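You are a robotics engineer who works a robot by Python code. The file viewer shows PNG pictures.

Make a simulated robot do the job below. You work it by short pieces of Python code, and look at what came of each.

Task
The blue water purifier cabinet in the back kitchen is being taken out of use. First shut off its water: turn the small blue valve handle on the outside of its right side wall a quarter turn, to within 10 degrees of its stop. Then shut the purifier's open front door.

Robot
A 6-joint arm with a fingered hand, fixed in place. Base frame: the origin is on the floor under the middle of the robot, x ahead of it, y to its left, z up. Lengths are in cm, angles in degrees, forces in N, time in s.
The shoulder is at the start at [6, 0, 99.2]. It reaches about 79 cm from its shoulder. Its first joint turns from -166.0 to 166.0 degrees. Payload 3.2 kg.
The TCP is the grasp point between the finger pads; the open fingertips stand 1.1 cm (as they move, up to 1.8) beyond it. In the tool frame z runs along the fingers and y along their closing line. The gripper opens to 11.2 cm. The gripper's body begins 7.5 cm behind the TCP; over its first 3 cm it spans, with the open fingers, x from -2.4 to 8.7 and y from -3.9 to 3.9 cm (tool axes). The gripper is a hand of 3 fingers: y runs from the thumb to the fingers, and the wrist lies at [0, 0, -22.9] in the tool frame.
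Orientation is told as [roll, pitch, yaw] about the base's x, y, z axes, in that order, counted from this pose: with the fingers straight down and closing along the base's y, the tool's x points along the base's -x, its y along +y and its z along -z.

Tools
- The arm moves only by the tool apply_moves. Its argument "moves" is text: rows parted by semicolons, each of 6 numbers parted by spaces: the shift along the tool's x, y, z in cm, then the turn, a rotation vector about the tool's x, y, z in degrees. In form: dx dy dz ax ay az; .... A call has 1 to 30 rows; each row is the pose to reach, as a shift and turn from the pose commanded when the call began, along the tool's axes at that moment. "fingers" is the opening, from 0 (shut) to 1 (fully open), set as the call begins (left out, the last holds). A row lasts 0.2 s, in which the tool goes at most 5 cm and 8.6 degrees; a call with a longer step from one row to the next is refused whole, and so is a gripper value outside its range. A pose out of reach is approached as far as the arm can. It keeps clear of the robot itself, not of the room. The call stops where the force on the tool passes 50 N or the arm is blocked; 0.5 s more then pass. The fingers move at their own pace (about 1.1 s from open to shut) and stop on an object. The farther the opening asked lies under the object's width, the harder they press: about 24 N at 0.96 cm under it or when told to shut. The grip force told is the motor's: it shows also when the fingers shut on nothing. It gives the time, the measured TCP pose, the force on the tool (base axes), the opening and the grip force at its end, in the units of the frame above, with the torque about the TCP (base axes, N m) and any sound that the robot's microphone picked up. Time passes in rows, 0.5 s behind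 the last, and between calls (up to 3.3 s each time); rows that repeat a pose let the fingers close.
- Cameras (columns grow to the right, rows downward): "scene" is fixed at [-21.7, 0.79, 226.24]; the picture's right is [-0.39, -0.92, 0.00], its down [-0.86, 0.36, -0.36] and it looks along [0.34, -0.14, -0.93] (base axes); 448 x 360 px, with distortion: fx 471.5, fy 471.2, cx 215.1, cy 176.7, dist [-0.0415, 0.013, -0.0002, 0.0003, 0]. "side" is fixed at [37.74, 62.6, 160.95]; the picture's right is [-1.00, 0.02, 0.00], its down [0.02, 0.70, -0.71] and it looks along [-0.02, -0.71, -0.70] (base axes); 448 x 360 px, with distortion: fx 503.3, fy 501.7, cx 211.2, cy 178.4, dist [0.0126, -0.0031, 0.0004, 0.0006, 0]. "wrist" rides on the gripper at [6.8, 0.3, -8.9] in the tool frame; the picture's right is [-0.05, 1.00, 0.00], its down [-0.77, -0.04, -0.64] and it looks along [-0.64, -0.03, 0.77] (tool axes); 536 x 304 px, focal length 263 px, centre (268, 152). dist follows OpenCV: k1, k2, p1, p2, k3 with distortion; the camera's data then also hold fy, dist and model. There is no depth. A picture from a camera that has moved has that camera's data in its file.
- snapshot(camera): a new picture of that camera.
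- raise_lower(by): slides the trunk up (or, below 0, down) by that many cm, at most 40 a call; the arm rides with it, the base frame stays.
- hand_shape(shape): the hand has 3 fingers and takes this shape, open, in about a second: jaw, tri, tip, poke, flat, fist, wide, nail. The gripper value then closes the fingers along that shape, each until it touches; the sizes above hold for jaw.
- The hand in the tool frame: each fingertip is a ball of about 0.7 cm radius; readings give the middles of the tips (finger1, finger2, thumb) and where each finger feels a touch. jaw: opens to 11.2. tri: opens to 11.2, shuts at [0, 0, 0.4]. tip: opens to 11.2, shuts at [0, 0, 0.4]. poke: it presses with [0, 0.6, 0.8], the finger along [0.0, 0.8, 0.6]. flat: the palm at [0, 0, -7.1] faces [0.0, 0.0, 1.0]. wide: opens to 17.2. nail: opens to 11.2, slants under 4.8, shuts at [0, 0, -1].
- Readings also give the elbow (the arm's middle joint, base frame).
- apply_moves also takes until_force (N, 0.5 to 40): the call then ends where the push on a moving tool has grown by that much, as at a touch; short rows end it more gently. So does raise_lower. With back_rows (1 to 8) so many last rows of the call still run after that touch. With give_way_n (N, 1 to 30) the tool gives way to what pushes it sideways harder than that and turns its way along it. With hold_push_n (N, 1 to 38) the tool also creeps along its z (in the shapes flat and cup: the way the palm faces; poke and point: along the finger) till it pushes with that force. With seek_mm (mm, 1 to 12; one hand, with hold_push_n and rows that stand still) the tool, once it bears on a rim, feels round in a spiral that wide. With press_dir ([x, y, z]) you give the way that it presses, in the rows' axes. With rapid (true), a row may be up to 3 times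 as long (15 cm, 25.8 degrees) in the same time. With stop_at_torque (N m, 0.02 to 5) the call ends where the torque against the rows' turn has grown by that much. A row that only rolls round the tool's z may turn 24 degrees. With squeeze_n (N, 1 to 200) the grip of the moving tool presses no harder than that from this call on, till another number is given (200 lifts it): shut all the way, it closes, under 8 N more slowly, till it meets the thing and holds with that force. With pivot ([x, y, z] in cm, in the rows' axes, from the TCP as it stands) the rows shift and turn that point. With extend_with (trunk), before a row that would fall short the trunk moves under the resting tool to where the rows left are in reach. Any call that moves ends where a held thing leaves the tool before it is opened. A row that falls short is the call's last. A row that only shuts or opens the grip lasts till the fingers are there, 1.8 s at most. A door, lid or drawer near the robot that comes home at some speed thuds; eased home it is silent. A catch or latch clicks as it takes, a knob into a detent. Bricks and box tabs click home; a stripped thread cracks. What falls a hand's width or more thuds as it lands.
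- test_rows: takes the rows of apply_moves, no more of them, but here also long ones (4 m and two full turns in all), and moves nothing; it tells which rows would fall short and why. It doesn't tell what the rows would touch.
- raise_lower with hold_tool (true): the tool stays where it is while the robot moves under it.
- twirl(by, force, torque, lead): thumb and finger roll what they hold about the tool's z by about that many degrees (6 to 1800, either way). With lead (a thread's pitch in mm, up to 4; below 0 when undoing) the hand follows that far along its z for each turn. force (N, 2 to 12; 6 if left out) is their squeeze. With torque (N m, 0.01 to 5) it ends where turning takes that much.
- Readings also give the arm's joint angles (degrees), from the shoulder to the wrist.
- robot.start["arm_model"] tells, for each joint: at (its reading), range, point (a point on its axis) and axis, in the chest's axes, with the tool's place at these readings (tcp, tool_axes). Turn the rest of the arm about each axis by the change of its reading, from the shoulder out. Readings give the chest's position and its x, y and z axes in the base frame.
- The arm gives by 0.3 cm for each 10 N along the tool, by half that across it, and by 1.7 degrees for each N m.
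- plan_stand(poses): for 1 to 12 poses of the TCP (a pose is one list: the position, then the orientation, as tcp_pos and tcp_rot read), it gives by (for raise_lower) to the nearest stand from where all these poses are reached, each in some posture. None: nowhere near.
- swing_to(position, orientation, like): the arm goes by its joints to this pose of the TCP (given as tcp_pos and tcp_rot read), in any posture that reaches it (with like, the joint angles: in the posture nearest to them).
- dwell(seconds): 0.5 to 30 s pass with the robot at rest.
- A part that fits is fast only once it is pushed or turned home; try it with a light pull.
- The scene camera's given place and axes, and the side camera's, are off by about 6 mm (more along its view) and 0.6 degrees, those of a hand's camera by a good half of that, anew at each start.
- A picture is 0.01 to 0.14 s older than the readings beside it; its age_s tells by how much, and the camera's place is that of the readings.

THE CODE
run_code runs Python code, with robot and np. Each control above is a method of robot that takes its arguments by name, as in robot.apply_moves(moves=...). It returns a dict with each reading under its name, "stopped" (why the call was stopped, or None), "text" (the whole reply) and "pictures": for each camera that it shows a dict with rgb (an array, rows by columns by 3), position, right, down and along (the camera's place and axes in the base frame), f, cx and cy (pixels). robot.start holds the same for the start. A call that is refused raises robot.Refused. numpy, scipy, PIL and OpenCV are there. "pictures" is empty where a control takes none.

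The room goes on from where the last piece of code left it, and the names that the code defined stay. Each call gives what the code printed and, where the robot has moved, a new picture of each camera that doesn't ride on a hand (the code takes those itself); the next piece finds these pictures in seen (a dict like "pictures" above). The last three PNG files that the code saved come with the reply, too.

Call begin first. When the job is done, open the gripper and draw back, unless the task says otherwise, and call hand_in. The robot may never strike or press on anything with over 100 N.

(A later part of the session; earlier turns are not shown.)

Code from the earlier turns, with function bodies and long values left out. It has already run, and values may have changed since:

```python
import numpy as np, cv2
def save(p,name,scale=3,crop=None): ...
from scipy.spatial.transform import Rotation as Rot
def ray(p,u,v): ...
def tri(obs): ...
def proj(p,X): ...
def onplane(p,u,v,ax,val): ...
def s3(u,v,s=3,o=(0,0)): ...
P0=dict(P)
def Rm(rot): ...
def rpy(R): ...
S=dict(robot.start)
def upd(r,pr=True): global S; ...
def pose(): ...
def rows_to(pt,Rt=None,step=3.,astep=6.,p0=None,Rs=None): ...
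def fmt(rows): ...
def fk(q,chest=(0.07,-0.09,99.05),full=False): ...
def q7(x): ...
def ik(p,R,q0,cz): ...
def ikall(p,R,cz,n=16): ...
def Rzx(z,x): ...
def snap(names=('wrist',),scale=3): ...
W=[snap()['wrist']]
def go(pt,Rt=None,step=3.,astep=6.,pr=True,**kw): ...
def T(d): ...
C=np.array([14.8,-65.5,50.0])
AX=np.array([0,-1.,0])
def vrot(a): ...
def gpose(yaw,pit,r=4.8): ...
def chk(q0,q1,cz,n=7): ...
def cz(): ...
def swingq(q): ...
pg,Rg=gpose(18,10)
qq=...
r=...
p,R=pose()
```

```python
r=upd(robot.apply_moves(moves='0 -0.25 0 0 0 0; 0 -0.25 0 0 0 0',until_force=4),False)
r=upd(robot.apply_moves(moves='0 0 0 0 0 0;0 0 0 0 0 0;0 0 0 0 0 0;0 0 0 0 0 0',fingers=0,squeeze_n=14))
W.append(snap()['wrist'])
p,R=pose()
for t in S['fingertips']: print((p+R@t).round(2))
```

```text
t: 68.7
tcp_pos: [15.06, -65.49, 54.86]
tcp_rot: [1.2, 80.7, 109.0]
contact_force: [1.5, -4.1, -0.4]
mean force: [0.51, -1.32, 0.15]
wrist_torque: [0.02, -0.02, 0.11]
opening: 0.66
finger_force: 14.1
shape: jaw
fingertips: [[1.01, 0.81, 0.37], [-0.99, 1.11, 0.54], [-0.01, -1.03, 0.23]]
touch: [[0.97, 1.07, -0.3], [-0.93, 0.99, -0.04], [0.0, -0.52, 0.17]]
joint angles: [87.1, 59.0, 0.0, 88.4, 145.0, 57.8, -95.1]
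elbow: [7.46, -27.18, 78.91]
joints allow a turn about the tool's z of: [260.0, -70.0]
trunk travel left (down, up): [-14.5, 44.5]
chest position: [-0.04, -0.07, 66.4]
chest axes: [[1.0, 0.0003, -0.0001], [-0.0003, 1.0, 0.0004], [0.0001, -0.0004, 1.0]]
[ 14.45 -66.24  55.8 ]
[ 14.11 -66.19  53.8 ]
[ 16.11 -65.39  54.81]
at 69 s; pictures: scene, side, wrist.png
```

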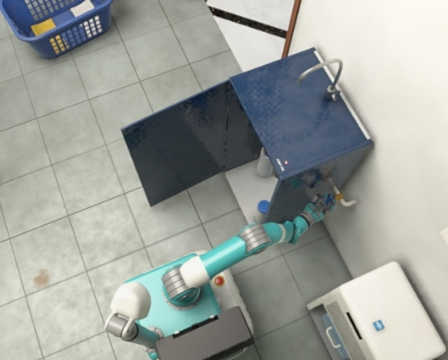

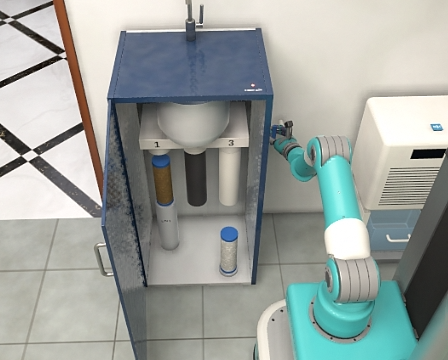

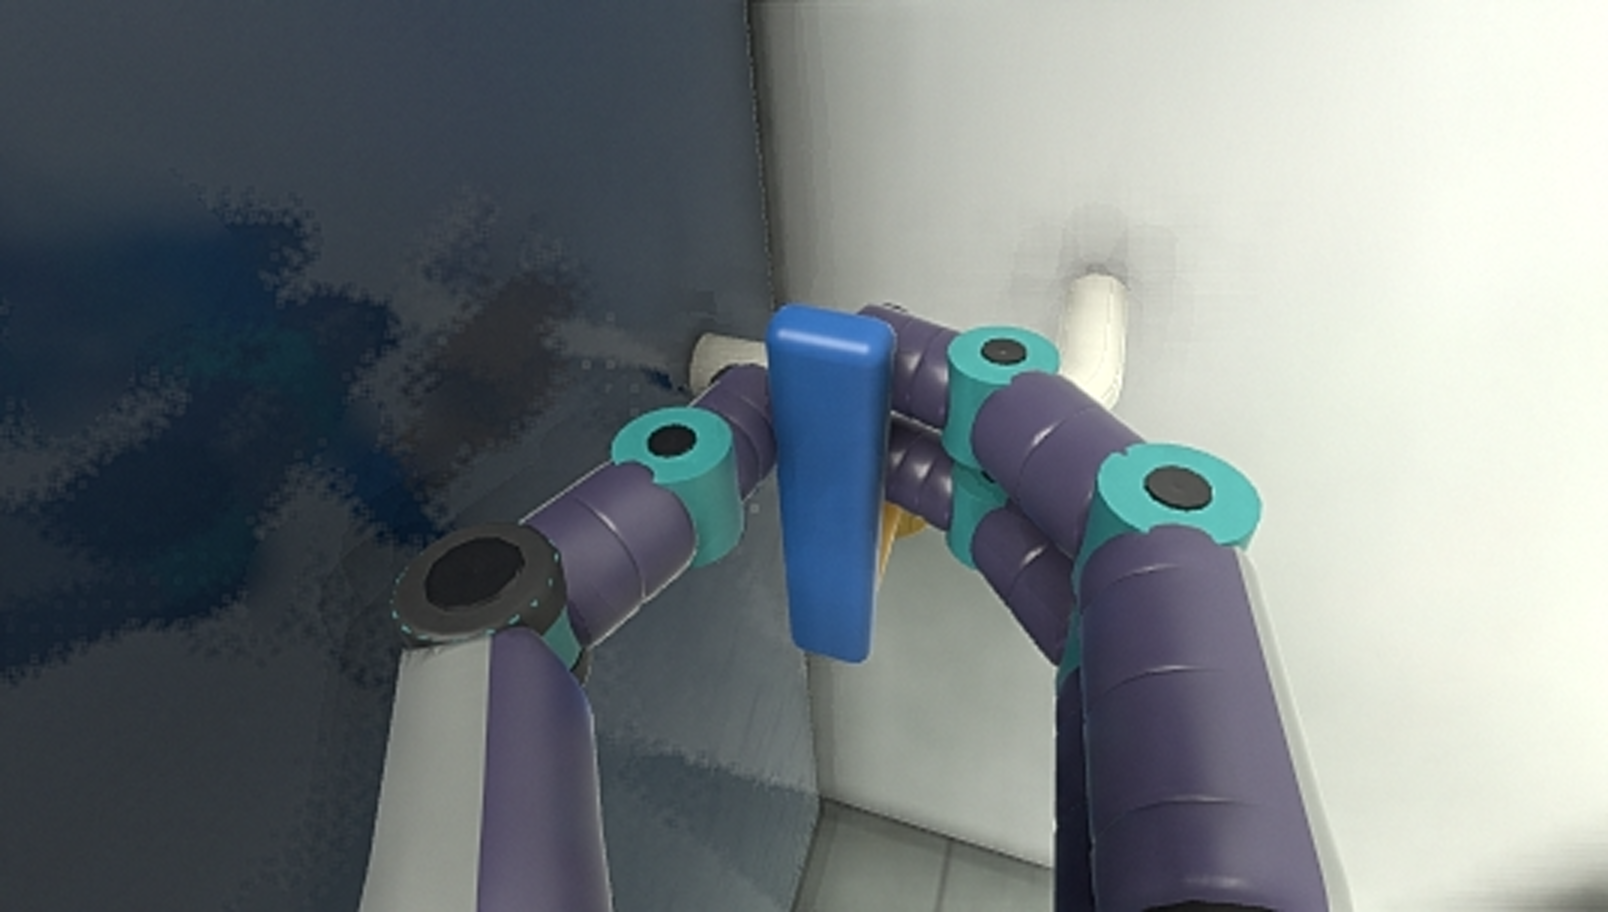

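```python
C=np.array([14.95,-65.4,50.0])
pG,RG=pose()
def ang():
    p,R=pose();d=p-C;d0=pG-C
    return round(float(np.degrees(np.arctan2(-d[0],d[2])-np.arctan2(-d0[0],d0[2]))),1),round(float(Rot.from_matrix(R@RG.T).as_rotvec(degrees=True)@AX),1),round(float(np.hypot(d[0],d[2])),2)
def turn(da,st=2.5,**kw):
    p,R=pose();n=int(np.ceil(abs(da)/st));rows=[]
    for k in range(1,n+1):
        Q=vrot(da*k/n)
        rows.append(np.r_[R.T@(C+Q@(p-C)-p),Rot.from_matrix(R.T@Q@R).as_rotvec(degrees=True)])
    r=upd(robot.apply_moves(moves=fmt(rows),**kw));print('angle',ang());return r
r=turn(15,until_force=12)
W.append(snap()['wrist'])
```

```text
t: 70.4
tcp_pos: [13.87, -65.5, 54.59]
tcp_rot: [-71.7, 75.3, 37.6]
contact_force: [4.2, -6.1, -0.3]
wrist_torque: [-0.05, -0.04, 0.11]
opening: 0.63
finger_force: 14.0
shape: jaw
fingertips: [[1.01, 0.81, 0.37], [-0.99, 1.11, 0.54], [-0.01, -1.03, 0.23]]
touch: [[0.91, 1.09, -0.39], [-1.01, 1.06, 0.02], [-0.04, -0.57, 0.19]]
joint angles: [89.9, 62.1, 0.0, 87.2, 138.2, 66.6, -82.3]
elbow: [6.03, -27.49, 76.88]
joints allow a turn about the tool's z of: [250.0, -90.0]
trunk travel left (down, up): [-14.5, 44.5]
chest position: [-0.04, -0.08, 66.39]
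chest axes: [[1.0, 0.0, -0.0002], [0.0, 1.0, 0.0005], [0.0002, -0.0005, 1.0]]
angle (14.5, 14.8, 4.72)
at 70 s; pictures: scene, side, wrist.png
```

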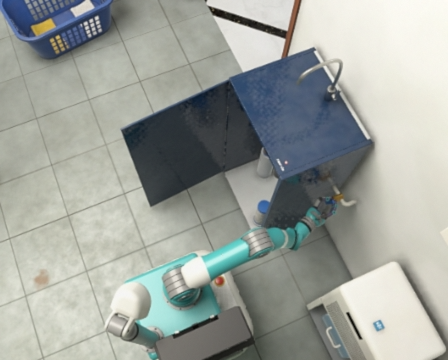

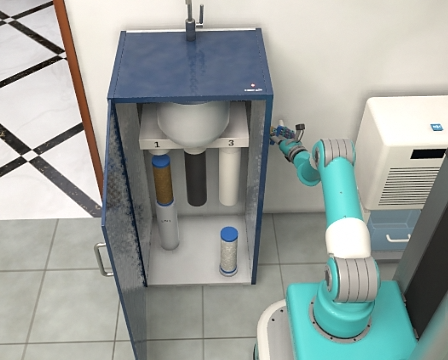

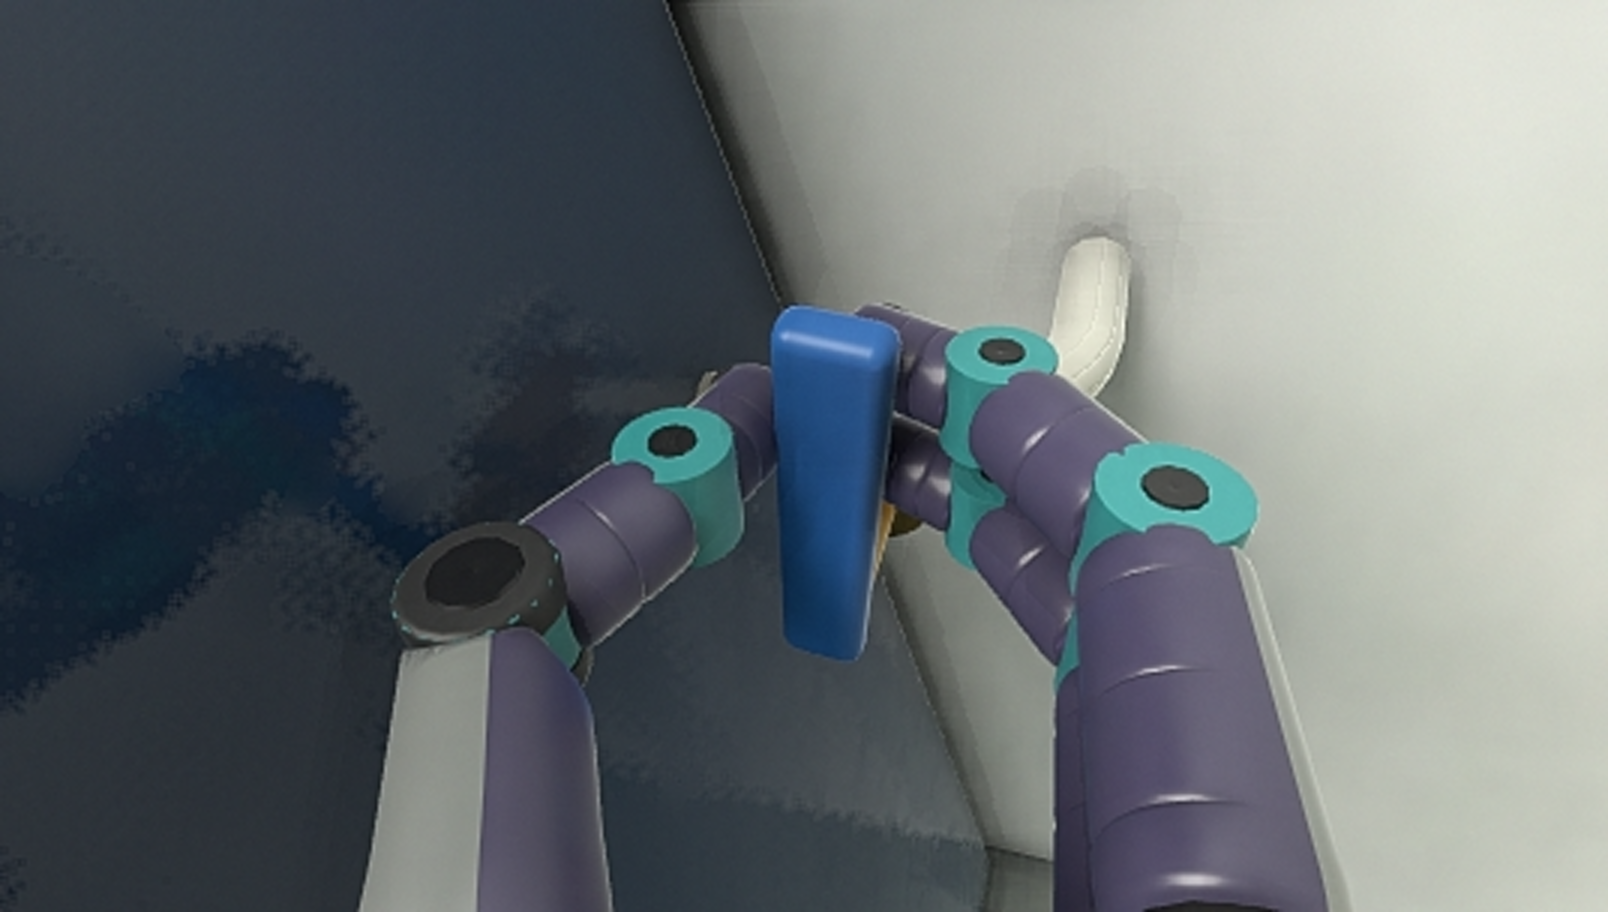

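```python
for k in range(3):
    r=turn(20,until_force=10)
    if r['stopped'] or np.linalg.norm(r['contact_force'])>16: break
W.append(snap()['wrist'])
```

```text
t: 72.5
tcp_pos: [12.29, -65.53, 54.04]
tcp_rot: [-94.4, 56.9, 16.7]
contact_force: [3.0, -6.8, 0.5]
wrist_torque: [-0.05, 0.02, 0.1]
opening: 0.61
finger_force: 13.8
shape: jaw
fingertips: [[1.01, 0.81, 0.37], [-0.99, 1.11, 0.54], [-0.01, -1.03, 0.23]]
touch: [[0.94, 1.12, -0.35], [-1.04, 1.05, -0.05], [-0.02, -0.6, 0.15]]
joint angles: [92.1, 67.8, 0.0, 83.8, 133.2, 78.3, -67.8]
elbow: [4.95, -28.77, 74.18]
joints allow a turn about the tool's z of: [240.0, -100.0]
trunk travel left (down, up): [-14.5, 44.5]
chest position: [-0.04, -0.08, 66.4]
chest axes: [[1.0, 0.0001, -0.0001], [-0.0001, 1.0, 0.0005], [0.0001, -0.0005, 1.0]]
angle (34.7, 35.1, 4.84)
t: 74.5
tcp_pos: [11.08, -65.52, 52.81]
tcp_rot: [-101.6, 37.8, 11.1]
contact_force: [3.9, -8.5, -0.4]
wrist_torque: [-0.11, 0.03, 0.05]
opening: 0.58
finger_force: 13.9
shape: jaw
fingertips: [[1.01, 0.81, 0.37], [-0.99, 1.11, 0.54], [-0.01, -1.03, 0.23]]
touch: [[0.9, 1.1, -0.42], [-1.01, 0.97, -0.01], [0.01, -0.53, 0.09]]
joint angles: [92.6, 74.2, 0.0, 79.3, 132.5, 88.6, -54.9]
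elbow: [4.76, -29.59, 71.26]
joints allow a turn about the tool's z of: [220.0, -110.0]
trunk travel left (down, up): [-14.5, 44.5]
chest position: [-0.04, -0.08, 66.39]
chest axes: [[1.0, 0.0002, -0.0002], [-0.0002, 1.0, 0.0006], [0.0002, -0.0006, 1.0]]
angle (55.3, 54.8, 4.78)
t: 76.5
tcp_pos: [10.43, -65.51, 51.34]
tcp_rot: [-105.5, 17.8, 9.1]
contact_force: [2.1, -6.2, 2.1]
wrist_torque: [-0.11, 0.01, 0.06]
opening: 0.58
finger_force: 14.1
shape: jaw
fingertips: [[1.01, 0.81, 0.37], [-1.04, 1.01, 0.42], [-0.01, -1.03, 0.23]]
touch: [[0.91, 1.11, -0.42], [-1.02, 0.99, -0.13], [0.02, -0.46, 0.03]]
joint angles: [91.3, 80.9, 0.0, 73.5, 135.9, 96.0, -40.9]
elbow: [5.73, -29.45, 67.54]
joints allow a turn about the tool's z of: [210.0, -130.0]
trunk travel left (down, up): [-14.5, 44.5]
chest position: [-0.05, -0.06, 66.4]
chest axes: [[1.0, 0.0001, -0.0001], [-0.0001, 1.0, 0.0002], [0.0001, -0.0002, 1.0]]
angle (74.8, 75.1, 4.71)
at 76 s; pictures: scene, side, wrist.png
```

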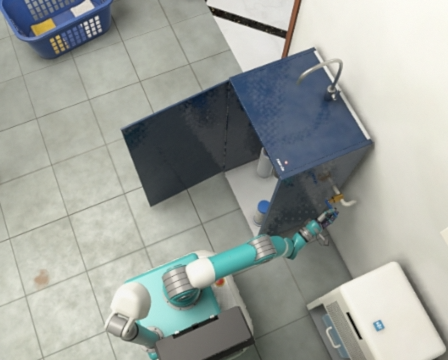

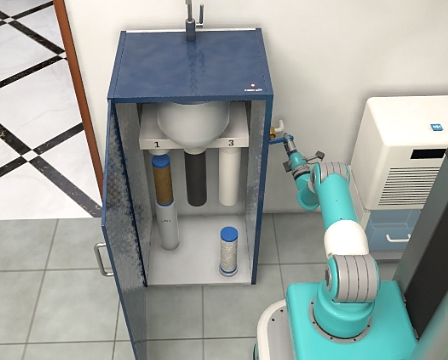

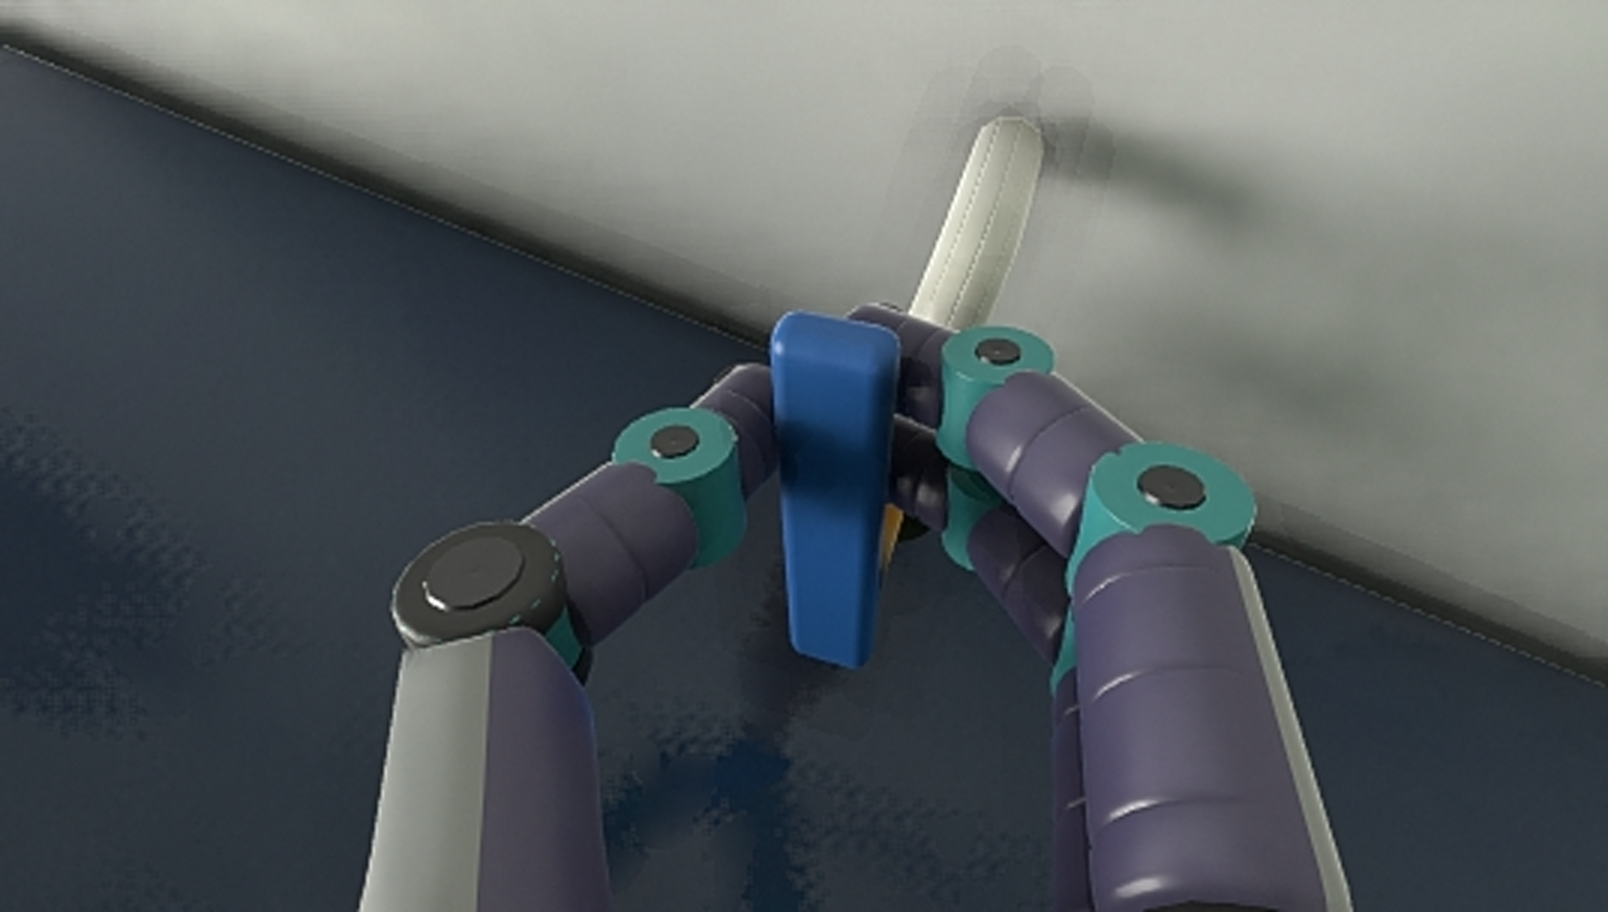

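```python
r=turn(11,st=1.5,until_force=6)
for k in range(4):
    if r['stopped'] or r['contact_force'][2]>6: break
    r=turn(3,st=1,until_force=5)
W.append(snap()['wrist'])
```

```text
t: 78.5
tcp_pos: [10.21, -65.6, 50.65]
tcp_rot: [-107.6, 7.1, 8.7]
contact_force: [2.8, -9.1, 1.4]
wrist_torque: [-0.14, -0.01, 0.01]
opening: 0.59
finger_force: 13.9
shape: jaw
fingertips: [[1.04, 0.73, 0.36], [-1.01, 1.08, 0.43], [-0.01, -1.03, 0.23]]
touch: [[0.96, 1.08, -0.43], [-1.02, 0.94, -0.06], [-0.06, -0.51, 0.07]]
joint angles: [89.9, 84.5, 0.0, 70.0, 139.2, 99.0, -33.2]
elbow: [5.95, -29.78, 65.87]
joints allow a turn about the tool's z of: [200.0, -130.0]
trunk travel left (down, up): [-14.5, 44.5]
chest position: [-0.05, -0.08, 66.4]
chest axes: [[1.0, 0.0001, -0.0001], [-0.0001, 1.0, 0.0004], [0.0001, -0.0004, 1.0]]
angle (83.5, 86.0, 4.78)
t: 79.4
tcp_pos: [10.17, -65.5, 50.32]
tcp_rot: [-108.0, 4.3, 8.8]
contact_force: [2.5, -8.0, 2.0]
wrist_torque: [-0.16, 0.01, 0.01]
opening: 0.59
finger_force: 14.0
shape: jaw
fingertips: [[1.04, 0.73, 0.36], [-1.01, 1.08, 0.43], [-0.01, -1.03, 0.23]]
touch: [[0.91, 1.12, -0.39], [-0.96, 1.02, -0.08], [0.04, -0.44, 0.1]]
joint angles: [89.6, 85.2, 0.0, 69.2, 140.1, 99.5, -30.8]
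elbow: [6.06, -29.91, 65.39]
joints allow a turn about the tool's z of: [200.0, -140.0]
trunk travel left (down, up): [-14.5, 44.5]
chest position: [-0.05, -0.08, 66.4]
chest axes: [[1.0, 0.0, 0.0], [0.0, 1.0, 0.0004], [0.0, -0.0004, 1.0]]
angle (87.5, 88.8, 4.79)
t: 80.5
tcp_pos: [10.18, -65.56, 50.11]
tcp_rot: [-108.6, 1.0, 8.6]
contact_force: [2.5, -8.6, 4.9]
wrist_torque: [-0.15, 0.04, -0.01]
opening: 0.57
finger_force: 14.3
shape: jaw
fingertips: [[1.04, 0.73, 0.36], [-1.01, 1.08, 0.43], [-0.01, -1.03, 0.23]]
touch: [[0.87, 1.09, -0.44], [-0.95, 0.95, -0.06], [0.02, -0.63, 0.11]]
joint angles: [89.0, 86.1, 0.0, 68.1, 141.7, 100.0, -28.4]
elbow: [6.25, -29.57, 64.99]
joints allow a turn about the tool's z of: [200.0, -140.0]
trunk travel left (down, up): [-14.5, 44.5]
chest position: [-0.05, -0.05, 66.4]
chest axes: [[1.0, 0.0001, 0.0], [-0.0001, 1.0, 0.0], [0.0, 0.0, 1.0]]
angle (90.0, 92.1, 4.77)
t: 81.4
tcp_pos: [10.13, -65.45, 50.26]
tcp_rot: [-109.0, -1.8, 8.6]
contact_force: [2.8, -10.1, 6.8]
wrist_torque: [-0.15, 0.1, 0.02]
opening: 0.56
finger_force: 13.9
shape: jaw
fingertips: [[1.02, 0.6, 0.4], [-1.01, 1.08, 0.43], [0.04, -1.11, 0.29]]
touch: [[0.87, 0.85, -0.42], [-0.99, 1.0, -0.11], [-0.02, -0.54, 0.13]]
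joint angles: [88.6, 86.6, 0.0, 67.7, 142.8, 100.2, -26.1]
elbow: [6.71, -29.71, 64.52]
joints allow a turn about the tool's z of: [190.0, -140.0]
trunk travel left (down, up): [-14.5, 44.5]
chest position: [-0.05, -0.05, 66.4]
chest axes: [[1.0, 0.0001, 0.0], [-0.0001, 1.0, -0.0001], [0.0, 0.0001, 1.0]]
angle (88.2, 95.0, 4.83)
at 81 s; pictures: scene, side, wrist.png
```

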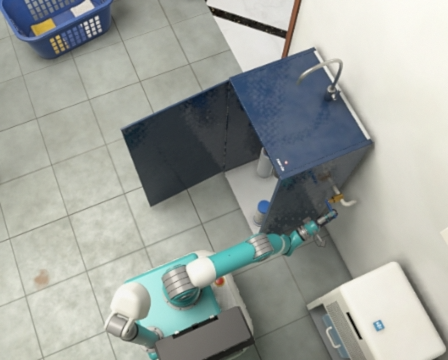

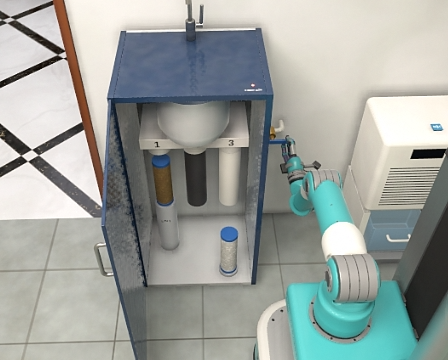

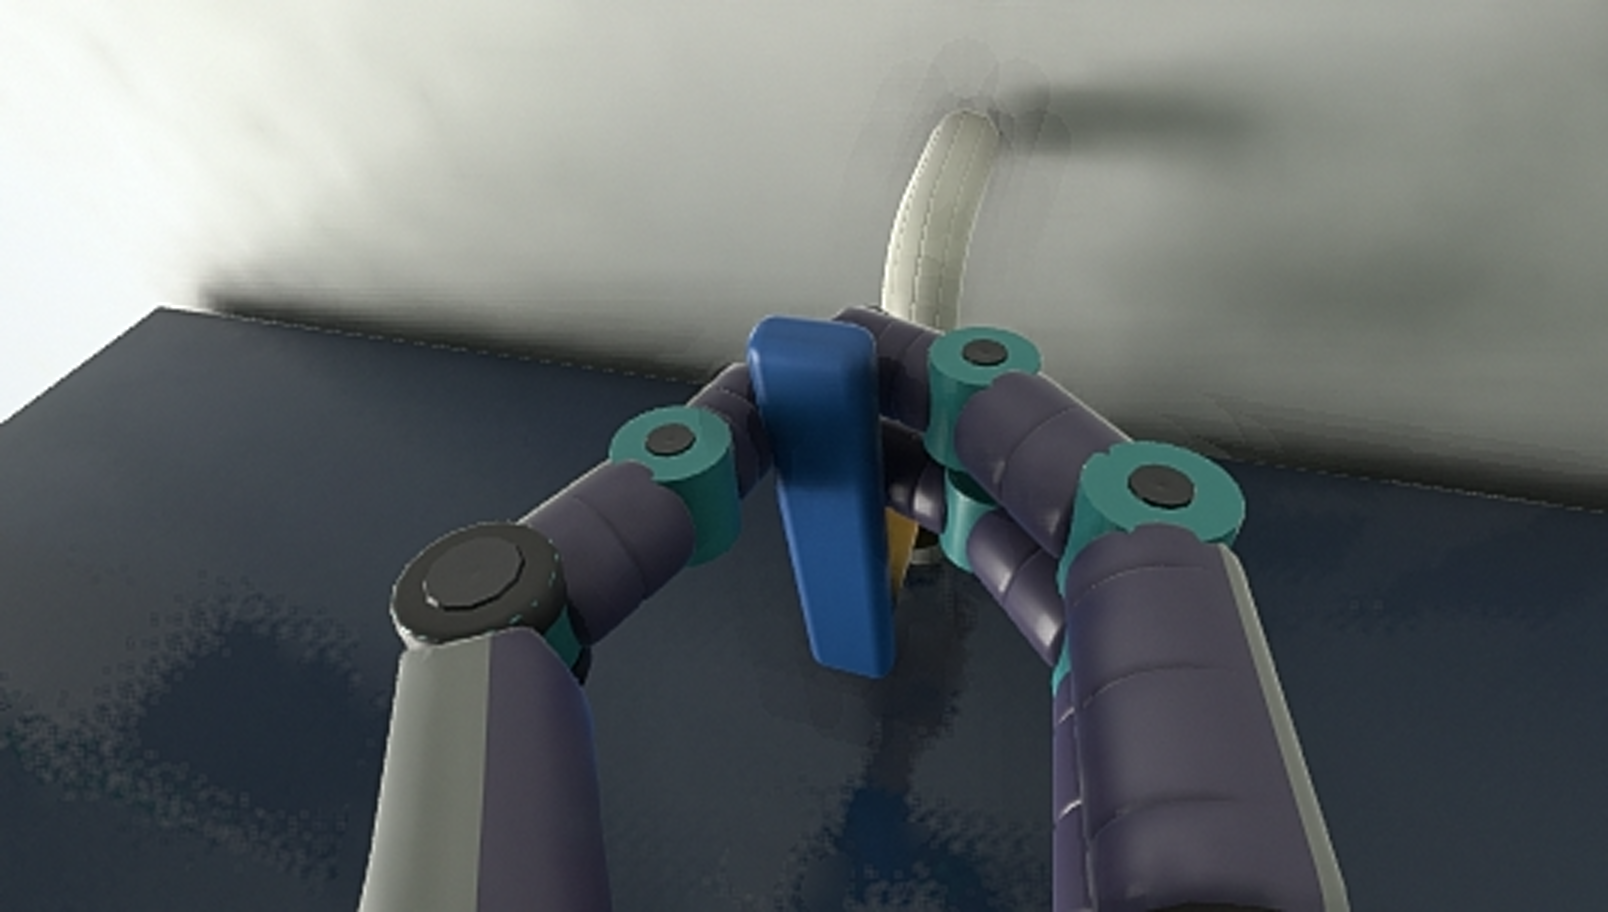

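```python
r=upd(robot.apply_moves(moves=';'.join(['0 0 0 0 0 0']*4),fingers=0.36))
p,R=pose()
r=go(p-7*R[:,2],R,step=1,until_force=4)
W.append(snap()['wrist']);save(W[-1],'w3.png');print(len(W)-1)
r=go([9,-57,55],Rzx([.25,-1,-.1],[0,0,1]),until_force=6)
W.append(snap()['wrist'])
```

```text
t: 84.3
tcp_pos: [10.16, -65.86, 50.37]
tcp_rot: [-109.2, -1.8, 8.6]
contact_force: [0.1, -0.7, -0.3]
mean force: [0.12, -1.48, 0.66]
wrist_torque: [0.01, -0.02, -0.03]
opening: 4.08
finger_force: 0.1
shape: jaw
fingertips: [[1.03, 2.55, 0.41], [-1.0, 2.76, 0.4], [-0.04, -2.82, 0.36]]
joint angles: [88.5, 86.8, 0.0, 66.8, 143.0, 99.8, -25.9]
elbow: [6.83, -29.91, 64.4]
joints allow a turn about the tool's z of: [190.0, -140.0]
trunk travel left (down, up): [-14.7, 44.3]
chest position: [-0.05, -0.06, 66.39]
chest axes: [[1.0, 0.0, 0.0001], [0.0, 1.0, 0.0001], [-0.0001, -0.0001, 1.0]]
t: 87.6
tcp_pos: [9.12, -58.72, 47.49]
tcp_rot: [-108.9, -1.9, 8.6]
contact_force: [-0.3, 0.3, -0.5]
wrist_torque: [0.01, 0.0, 0.0]
opening: 4.08
finger_force: 0.1
shape: jaw
fingertips: [[1.03, 2.55, 0.41], [-1.0, 2.76, 0.4], [-0.04, -2.82, 0.36]]
joint angles: [89.8, 85.4, 0.0, 85.5, 129.3, 124.0, -39.9]
elbow: [6.21, -29.74, 65.4]
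joints allow a turn about the tool's z of: [210.0, -130.0]
trunk travel left (down, up): [-14.7, 44.3]
chest position: [-0.06, -0.06, 66.39]
chest axes: [[1.0, 0.0, 0.0001], [0.0, 1.0, 0.0001], [-0.0001, -0.0001, 1.0]]
12
t: 91.3
tcp_pos: [9.05, -56.91, 54.83]
tcp_rot: [-1.9, 84.2, 102.1]
contact_force: [0.3, 0.5, 1.2]
wrist_torque: [0.0, -0.02, 0.02]
opening: 4.08
finger_force: 0.1
shape: jaw
fingertips: [[1.03, 2.55, 0.41], [-1.0, 2.76, 0.4], [-0.04, -2.82, 0.36]]
joint angles: [94.1, 52.3, 0.0, 113.9, 136.5, 84.2, -109.6]
elbow: [4.47, -25.35, 81.88]
joints allow a turn about the tool's z of: [280.0, -60.0]
trunk travel left (down, up): [-14.7, 44.3]
chest position: [-0.06, -0.05, 66.39]
chest axes: [[1.0, 0.0, 0.0001], [0.0, 1.0, 0.0], [-0.0001, 0.0, 1.0]]
at 91 s; pictures: scene, side, w3.png, wrist.png
```

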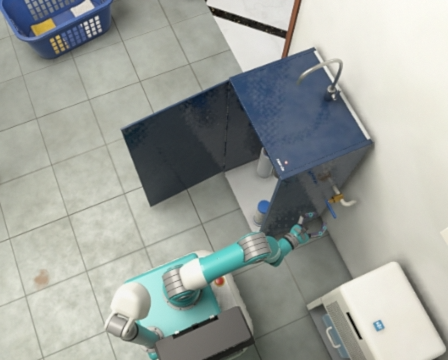

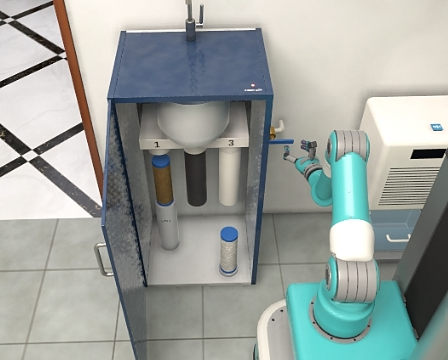

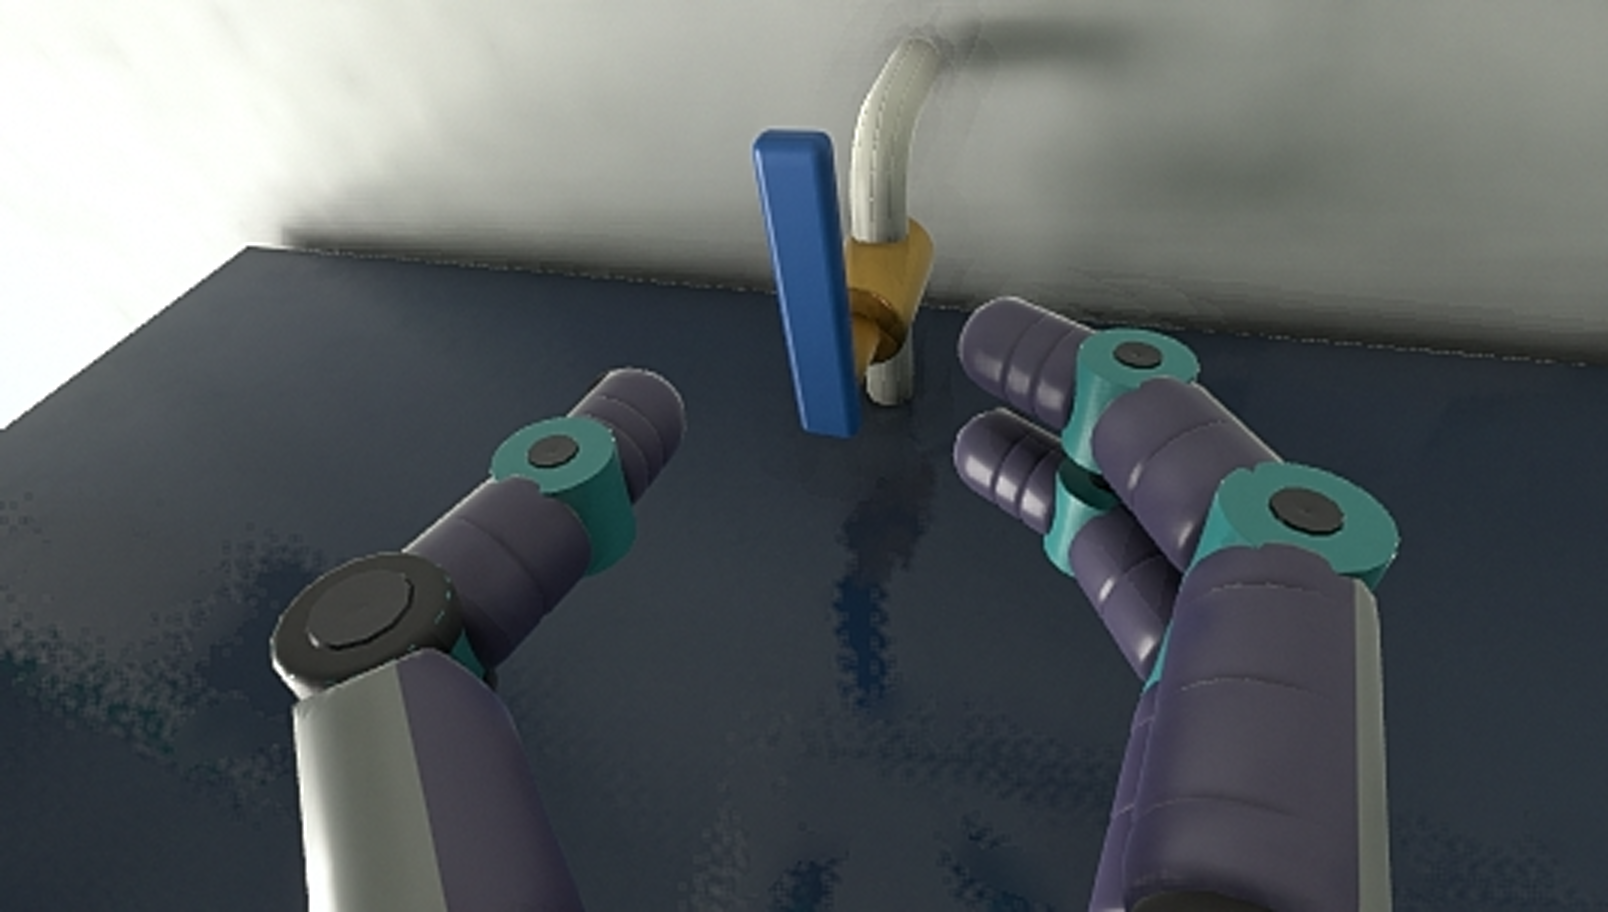

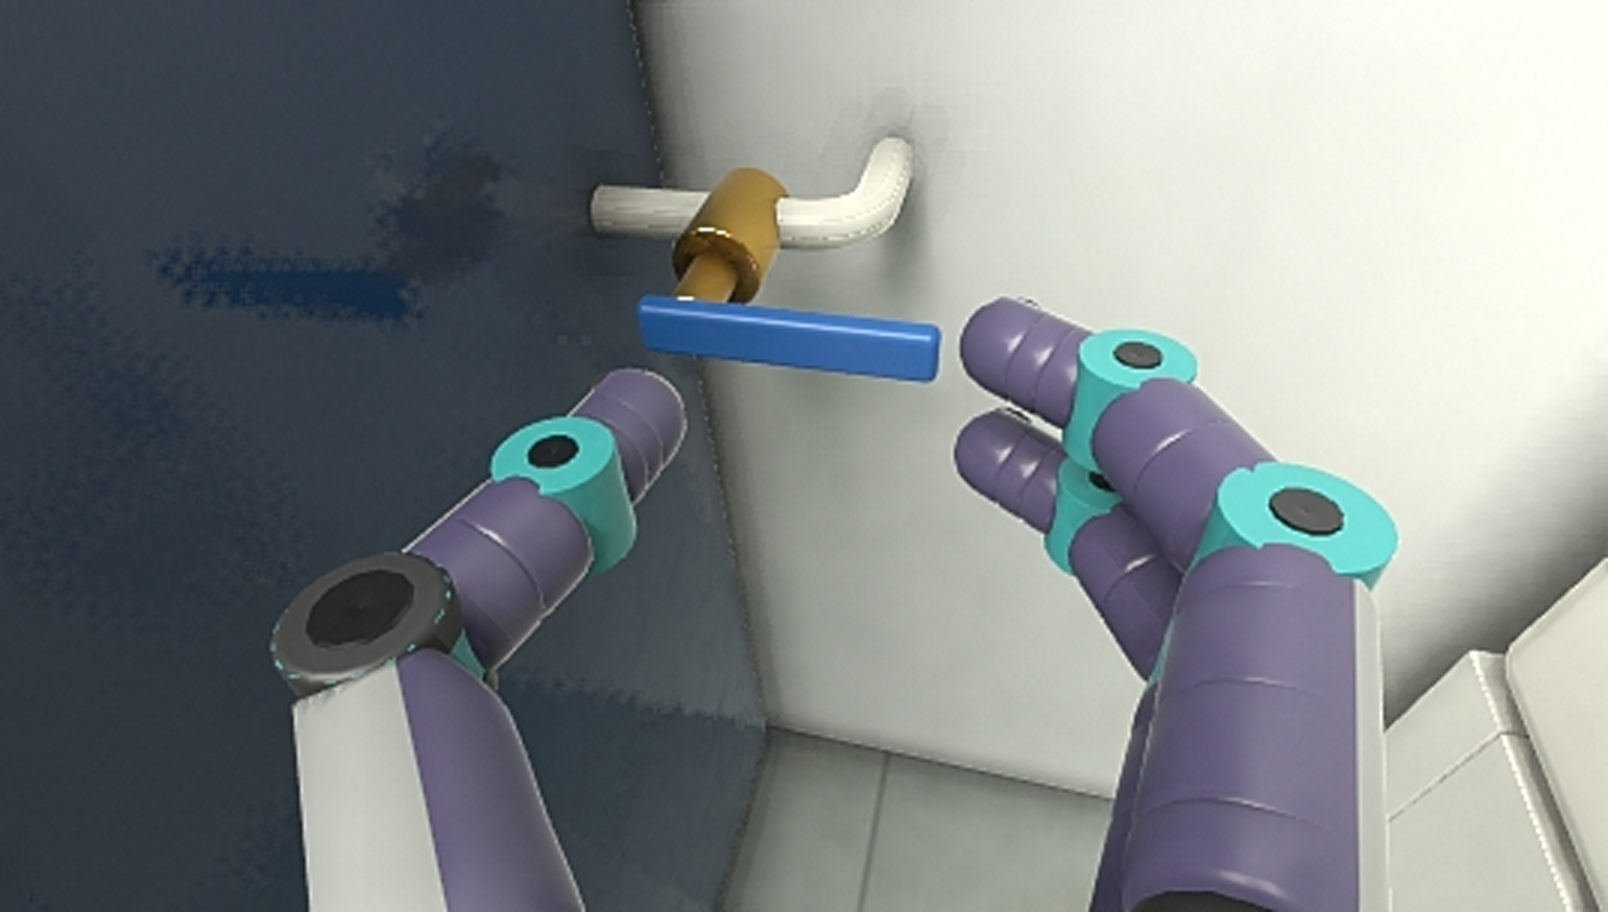

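```python
a=onplane(W[13],*s3(642,326),1,-65.1);b=onplane(W[13],*s3(936,358),1,-65.1)
print(a,b,'angle from upright',np.degrees(np.arctan2(a[0]-b[0],b[2]-a[2])))
a=onplane(W[12],*s3(825,432),1,-65.1);b=onplane(W[12],*s3(787,147),1,-65.1)
print(a,b,'angle from upright',np.degrees(np.arctan2(a[0]-b[0],b[2]-a[2])))
r=go([3,-53,60],Rzx([.1,-1,-.5],[0,0,1]),until_force=6,pr=False)
r=upd(robot.raise_lower(by=39))
snap(('wrist','side'))
```

```text
[ 15.79 -65.1   49.88] [  7.73 -65.1   49.88] angle from upright 90.0
[ 16.06 -65.1   49.93] [  8.14 -65.1   49.8 ] angle from upright 90.9403765800761
t: 100.5
tcp_pos: [2.9, -53.0, 99.09]
tcp_rot: [0.1, 63.3, 95.5]
contact_force: [-0.3, 0.1, -0.2]
wrist_torque: [-0.02, -0.01, 0.04]
opening: 4.08
finger_force: 0.1
shape: jaw
fingertips: [[1.03, 2.55, 0.41], [-1.0, 2.76, 0.4], [-0.04, -2.82, 0.36]]
joint angles: [98.8, 27.5, 0.0, 121.4, 146.5, 39.2, -86.9]
elbow: [3.23, -16.65, 129.94]
trunk travel left (down, up): [-53.7, 5.3]
chest position: [-0.01, -0.06, 105.38]
chest axes: [[1.0, 0.0, 0.0001], [0.0, 1.0, 0.0002], [-0.0001, -0.0002, 1.0]]
at 101 s; pictures: scene, side, wrist.png, side.png
```

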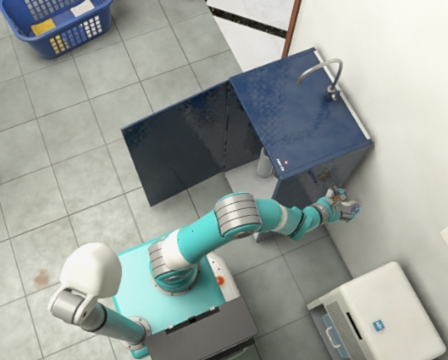

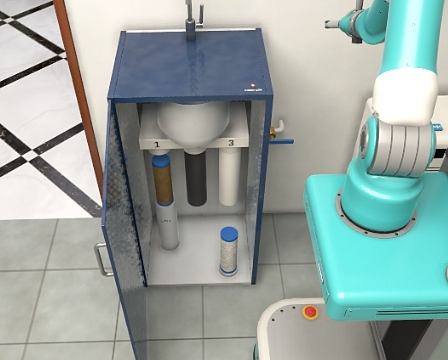

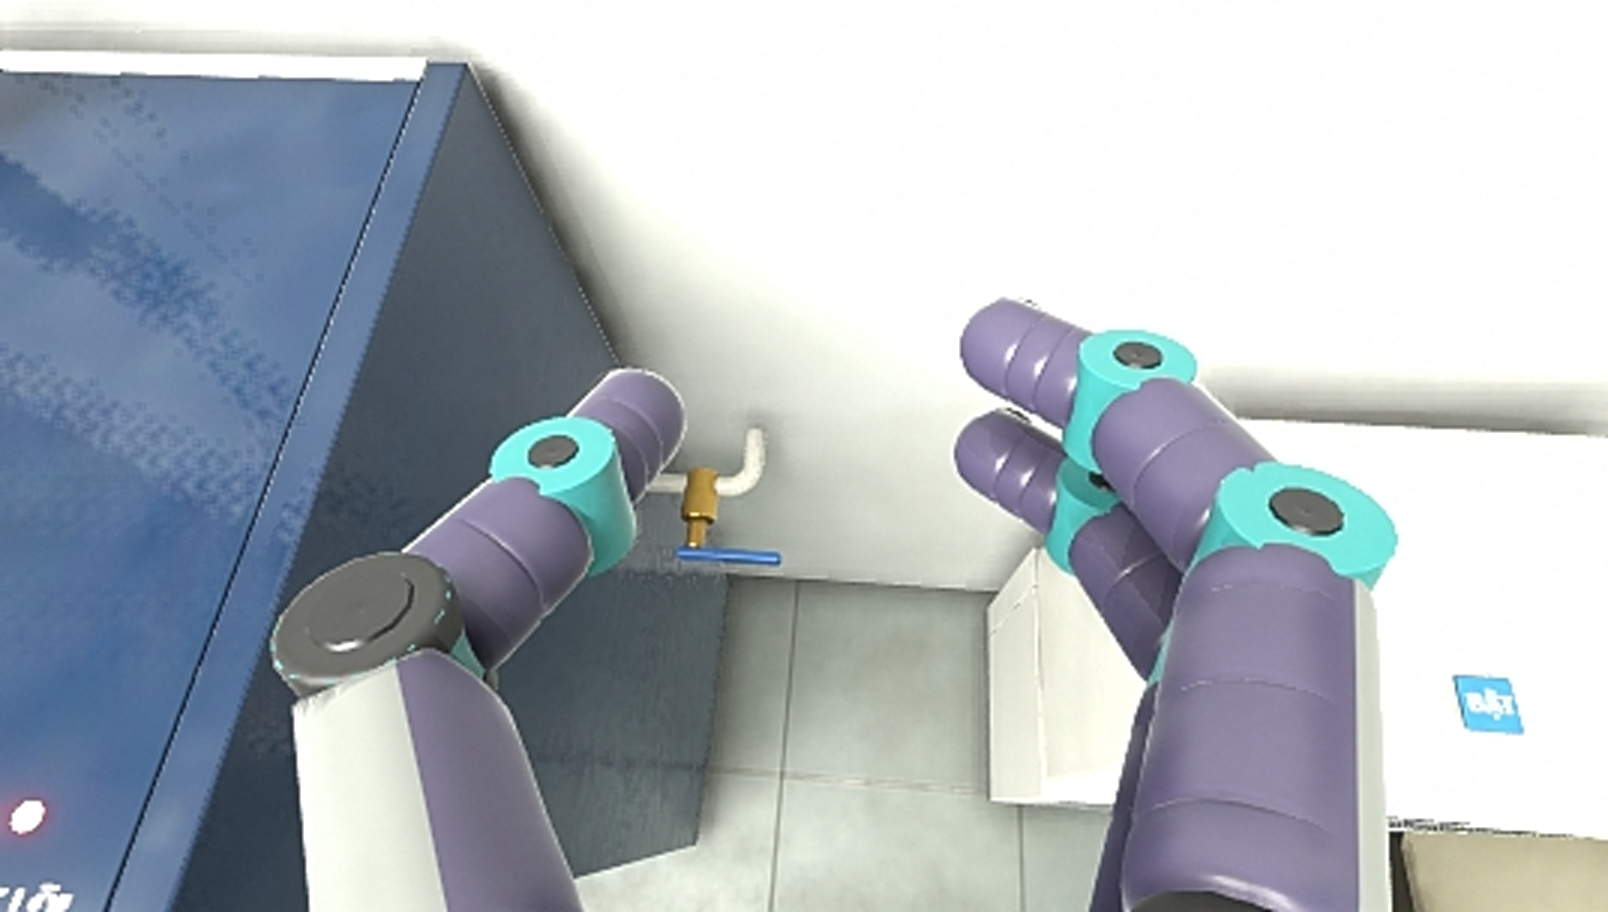

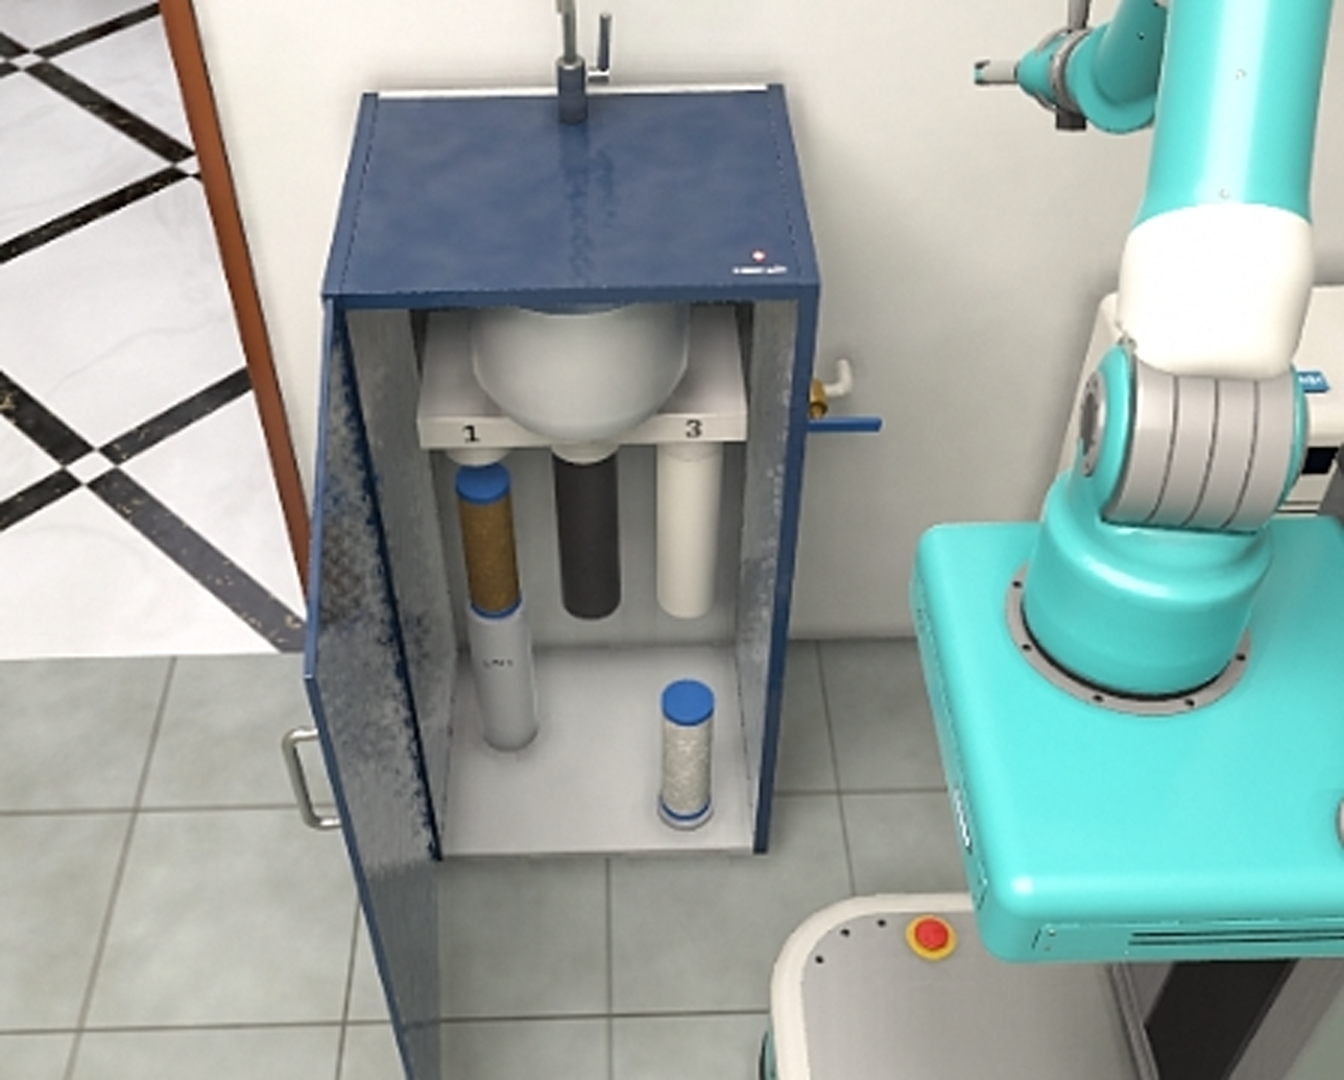

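```python
e=tri([(P0['scene'],*s3(657,843)),(P0['side'],*s3(932,936))]);print(e)
H=np.array([60.5,-41.5,0])
for uv in [(770,980),(790,935),(820,908),(860,897)]:
    X=onplane(P0['side'],*s3(*uv),2,e[0][2]-4);print(X,np.linalg.norm((X-H)[:2]))
def dpose(th,r=33,d=2.5,z=82.5,tilt=0):
    t=np.radians(th);u=np.array([-np.cos(t),np.sin(t),0]);n=np.array([np.sin(t),np.cos(t),0])
    R=Rzx(np.array([0,0,-1.])+np.tan(np.radians(tilt))*n,n)
    return H+r*u+d*n+[0,0,z],R
for c_ in [105,99]:
  for tilt in [10,20]:
    p,R=dpose(86,d=5,z=92,tilt=tilt)
    for q in ikall(p,R,c_,8):
        print(c_,tilt,q)
        qq=q
        for th in [86,70,50,30,15,0]:
            qq,er=ik(*dpose(th,d=5 if th==86 else 2.5,tilt=tilt*th/86),qq,c_);print('    ',th,qq.round(0),round(er,2))
```

```text
(array([  6.6 , -12.92,  30.4 ]), [0.62, 0.62])
[ 22.71 -11.24  26.4 ] 48.41230938511403
[ 20.27 -16.11  26.4 ] 47.572103169820025
[ 16.93 -19.1   26.4 ] 48.99086547510668
[ 12.72 -20.28  26.4 ] 52.28017597522028
105 10 [  9.   61.1   0.   40.2 -21.   81.6  52.9]
     86 [  9.  68.   0.  47. -15.  65.  58.] 0.0
     70 [14. 47.  0. 92. -2. 40. 39.] 0.0
     50 [ 26.  38.   0. 112.   3.  33.   6.] 0.0
     30 [ 42.  37.   0. 115.  -2.  34. -27.] 0.0
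     15 [ 54.  40.   0. 107.  -8.  40. -51.] 0.0
     0 [ 61.  48.   0.  89. -13.  50. -74.] 0.0
105 20 [10.  50.3  0.  64.4 -7.6 53.8 58. ]
     86 [10. 60.  0. 68. -1. 39. 60.] 0.0
     70 [ 17.  45.   0. 100.  17.  28.  25.] 0.0
     50 [ 29.  38.   0. 114.  17.  30.  -9.] 0.0
     30 [ 44.  37.   0. 114.   4.  36. -35.] 0.0
     15 [ 54.  41.   0. 106.  -6.  42. -54.] 0.0
     0 [ 61.  48.   0.  89. -13.  50. -74.] 0.0
99 10 [  9.   64.    0.   21.  -29.8 102.8  44.9]
     86 [  9.  63.   0.  44. -18.  74.  55.] 0.0
     70 [14. 40.  0. 90. -7. 50. 38.] 0.0
     50 [ 26.  30.   0. 110.  -3.  44.   6.] 0.0
     30 [ 42.  28.   0. 114.  -7.  46. -28.] 0.0
     15 [ 54.  32.   0. 105. -11.  51. -53.] 0.0
     0 [ 61.  41.   0.  88. -16.  60. -77.] 0.0
99 20 [ 10.   46.9   0.   57.5 -12.3  66.   55.6]
     86 [10. 53.  0. 67. -5. 48. 59.] 0.0
     70 [17. 37.  0. 99.  8. 38. 29.] 0.0
     50 [ 29.  29.   0. 113.   8.  41.  -5.] 0.0
     30 [ 44.  28.   0. 113.  -2.  48. -35.] 0.0
     15 [ 54.  33.   0. 104. -10.  53. -56.] 0.0
     0 [ 61.  41.   0.  88. -16.  60. -77.] 0.0
at 101 s; pictures: none, as the robot has not moved
```

```python
pm,Rmid=dpose(55,r=33,d=3,z=98,tilt=10)
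qm,er=ik(pm,Rmid,[26,30,0,100,0,45,0],cz());print(pm,qm,er)
chk(np.array(S['joint angles']),qm,cz(),11)
```

```text
[ 44.02943373 -12.74725323  98.        ] [ 23.31039697  21.36417407   0.         101.11708095  -5.92349334
  61.67432872   8.92812285] 1.492671869104641e-14
0.0 [  2.9 -53.   99.2] [ 0.09 -0.89 -0.45] wr [  1.  -32.7 109.4] cam [  2.5 -48.4 111.2]
0.1 [ 13.1 -52.9 100.8] [ 0.34 -0.84 -0.42] wr [  5.3 -33.7 110.4] cam [ 11.  -48.4 112.7]
0.2 [ 22.7 -50.4 101.8] [ 0.57 -0.71 -0.42] wr [  9.8 -34.1 111.4] cam [ 19.3 -46.7 113.7]
0.3 [ 31.1 -45.7 102.3] [ 0.73 -0.52 -0.44] wr [ 14.4 -33.9 112.4] cam [ 27.  -43.5 114.3]
0.4 [ 37.6 -39.7 102.1] [ 0.82 -0.29 -0.5 ] wr [ 19.  -33.  113.5] cam [ 33.7 -39.  114.3]
0.5 [ 42.1 -33.  101.4] [ 0.82 -0.07 -0.57] wr [ 23.4 -31.5 114.6] cam [ 39.2 -33.7 114. ]
0.6 [ 44.5 -26.5 100.5] [ 0.74  0.12 -0.67] wr [ 27.7 -29.3 115.7] cam [ 43.4 -28.  113.2]
0.7 [ 45.3 -21.   99.4] [ 0.6   0.24 -0.77] wr [ 31.6 -26.5 116.9] cam [ 46.3 -22.3 112.1]
0.8 [ 45.  -16.8  98.4] [ 0.43  0.28 -0.86] wr [ 35.2 -23.1 118.1] cam [ 48.  -17.  110.9]
0.9 [ 44.3 -14.1  97.9] [ 0.27  0.23 -0.94] wr [ 38.2 -19.2 119.3] cam [ 49.  -12.4 109.7]
1.0 [ 44.  -12.7  98. ] [ 0.14  0.1  -0.98] wr [ 40.7 -14.9 120.5] cam [ 49.6  -8.7 108.9]
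at 101 s; pictures: none, as the robot has not moved
```

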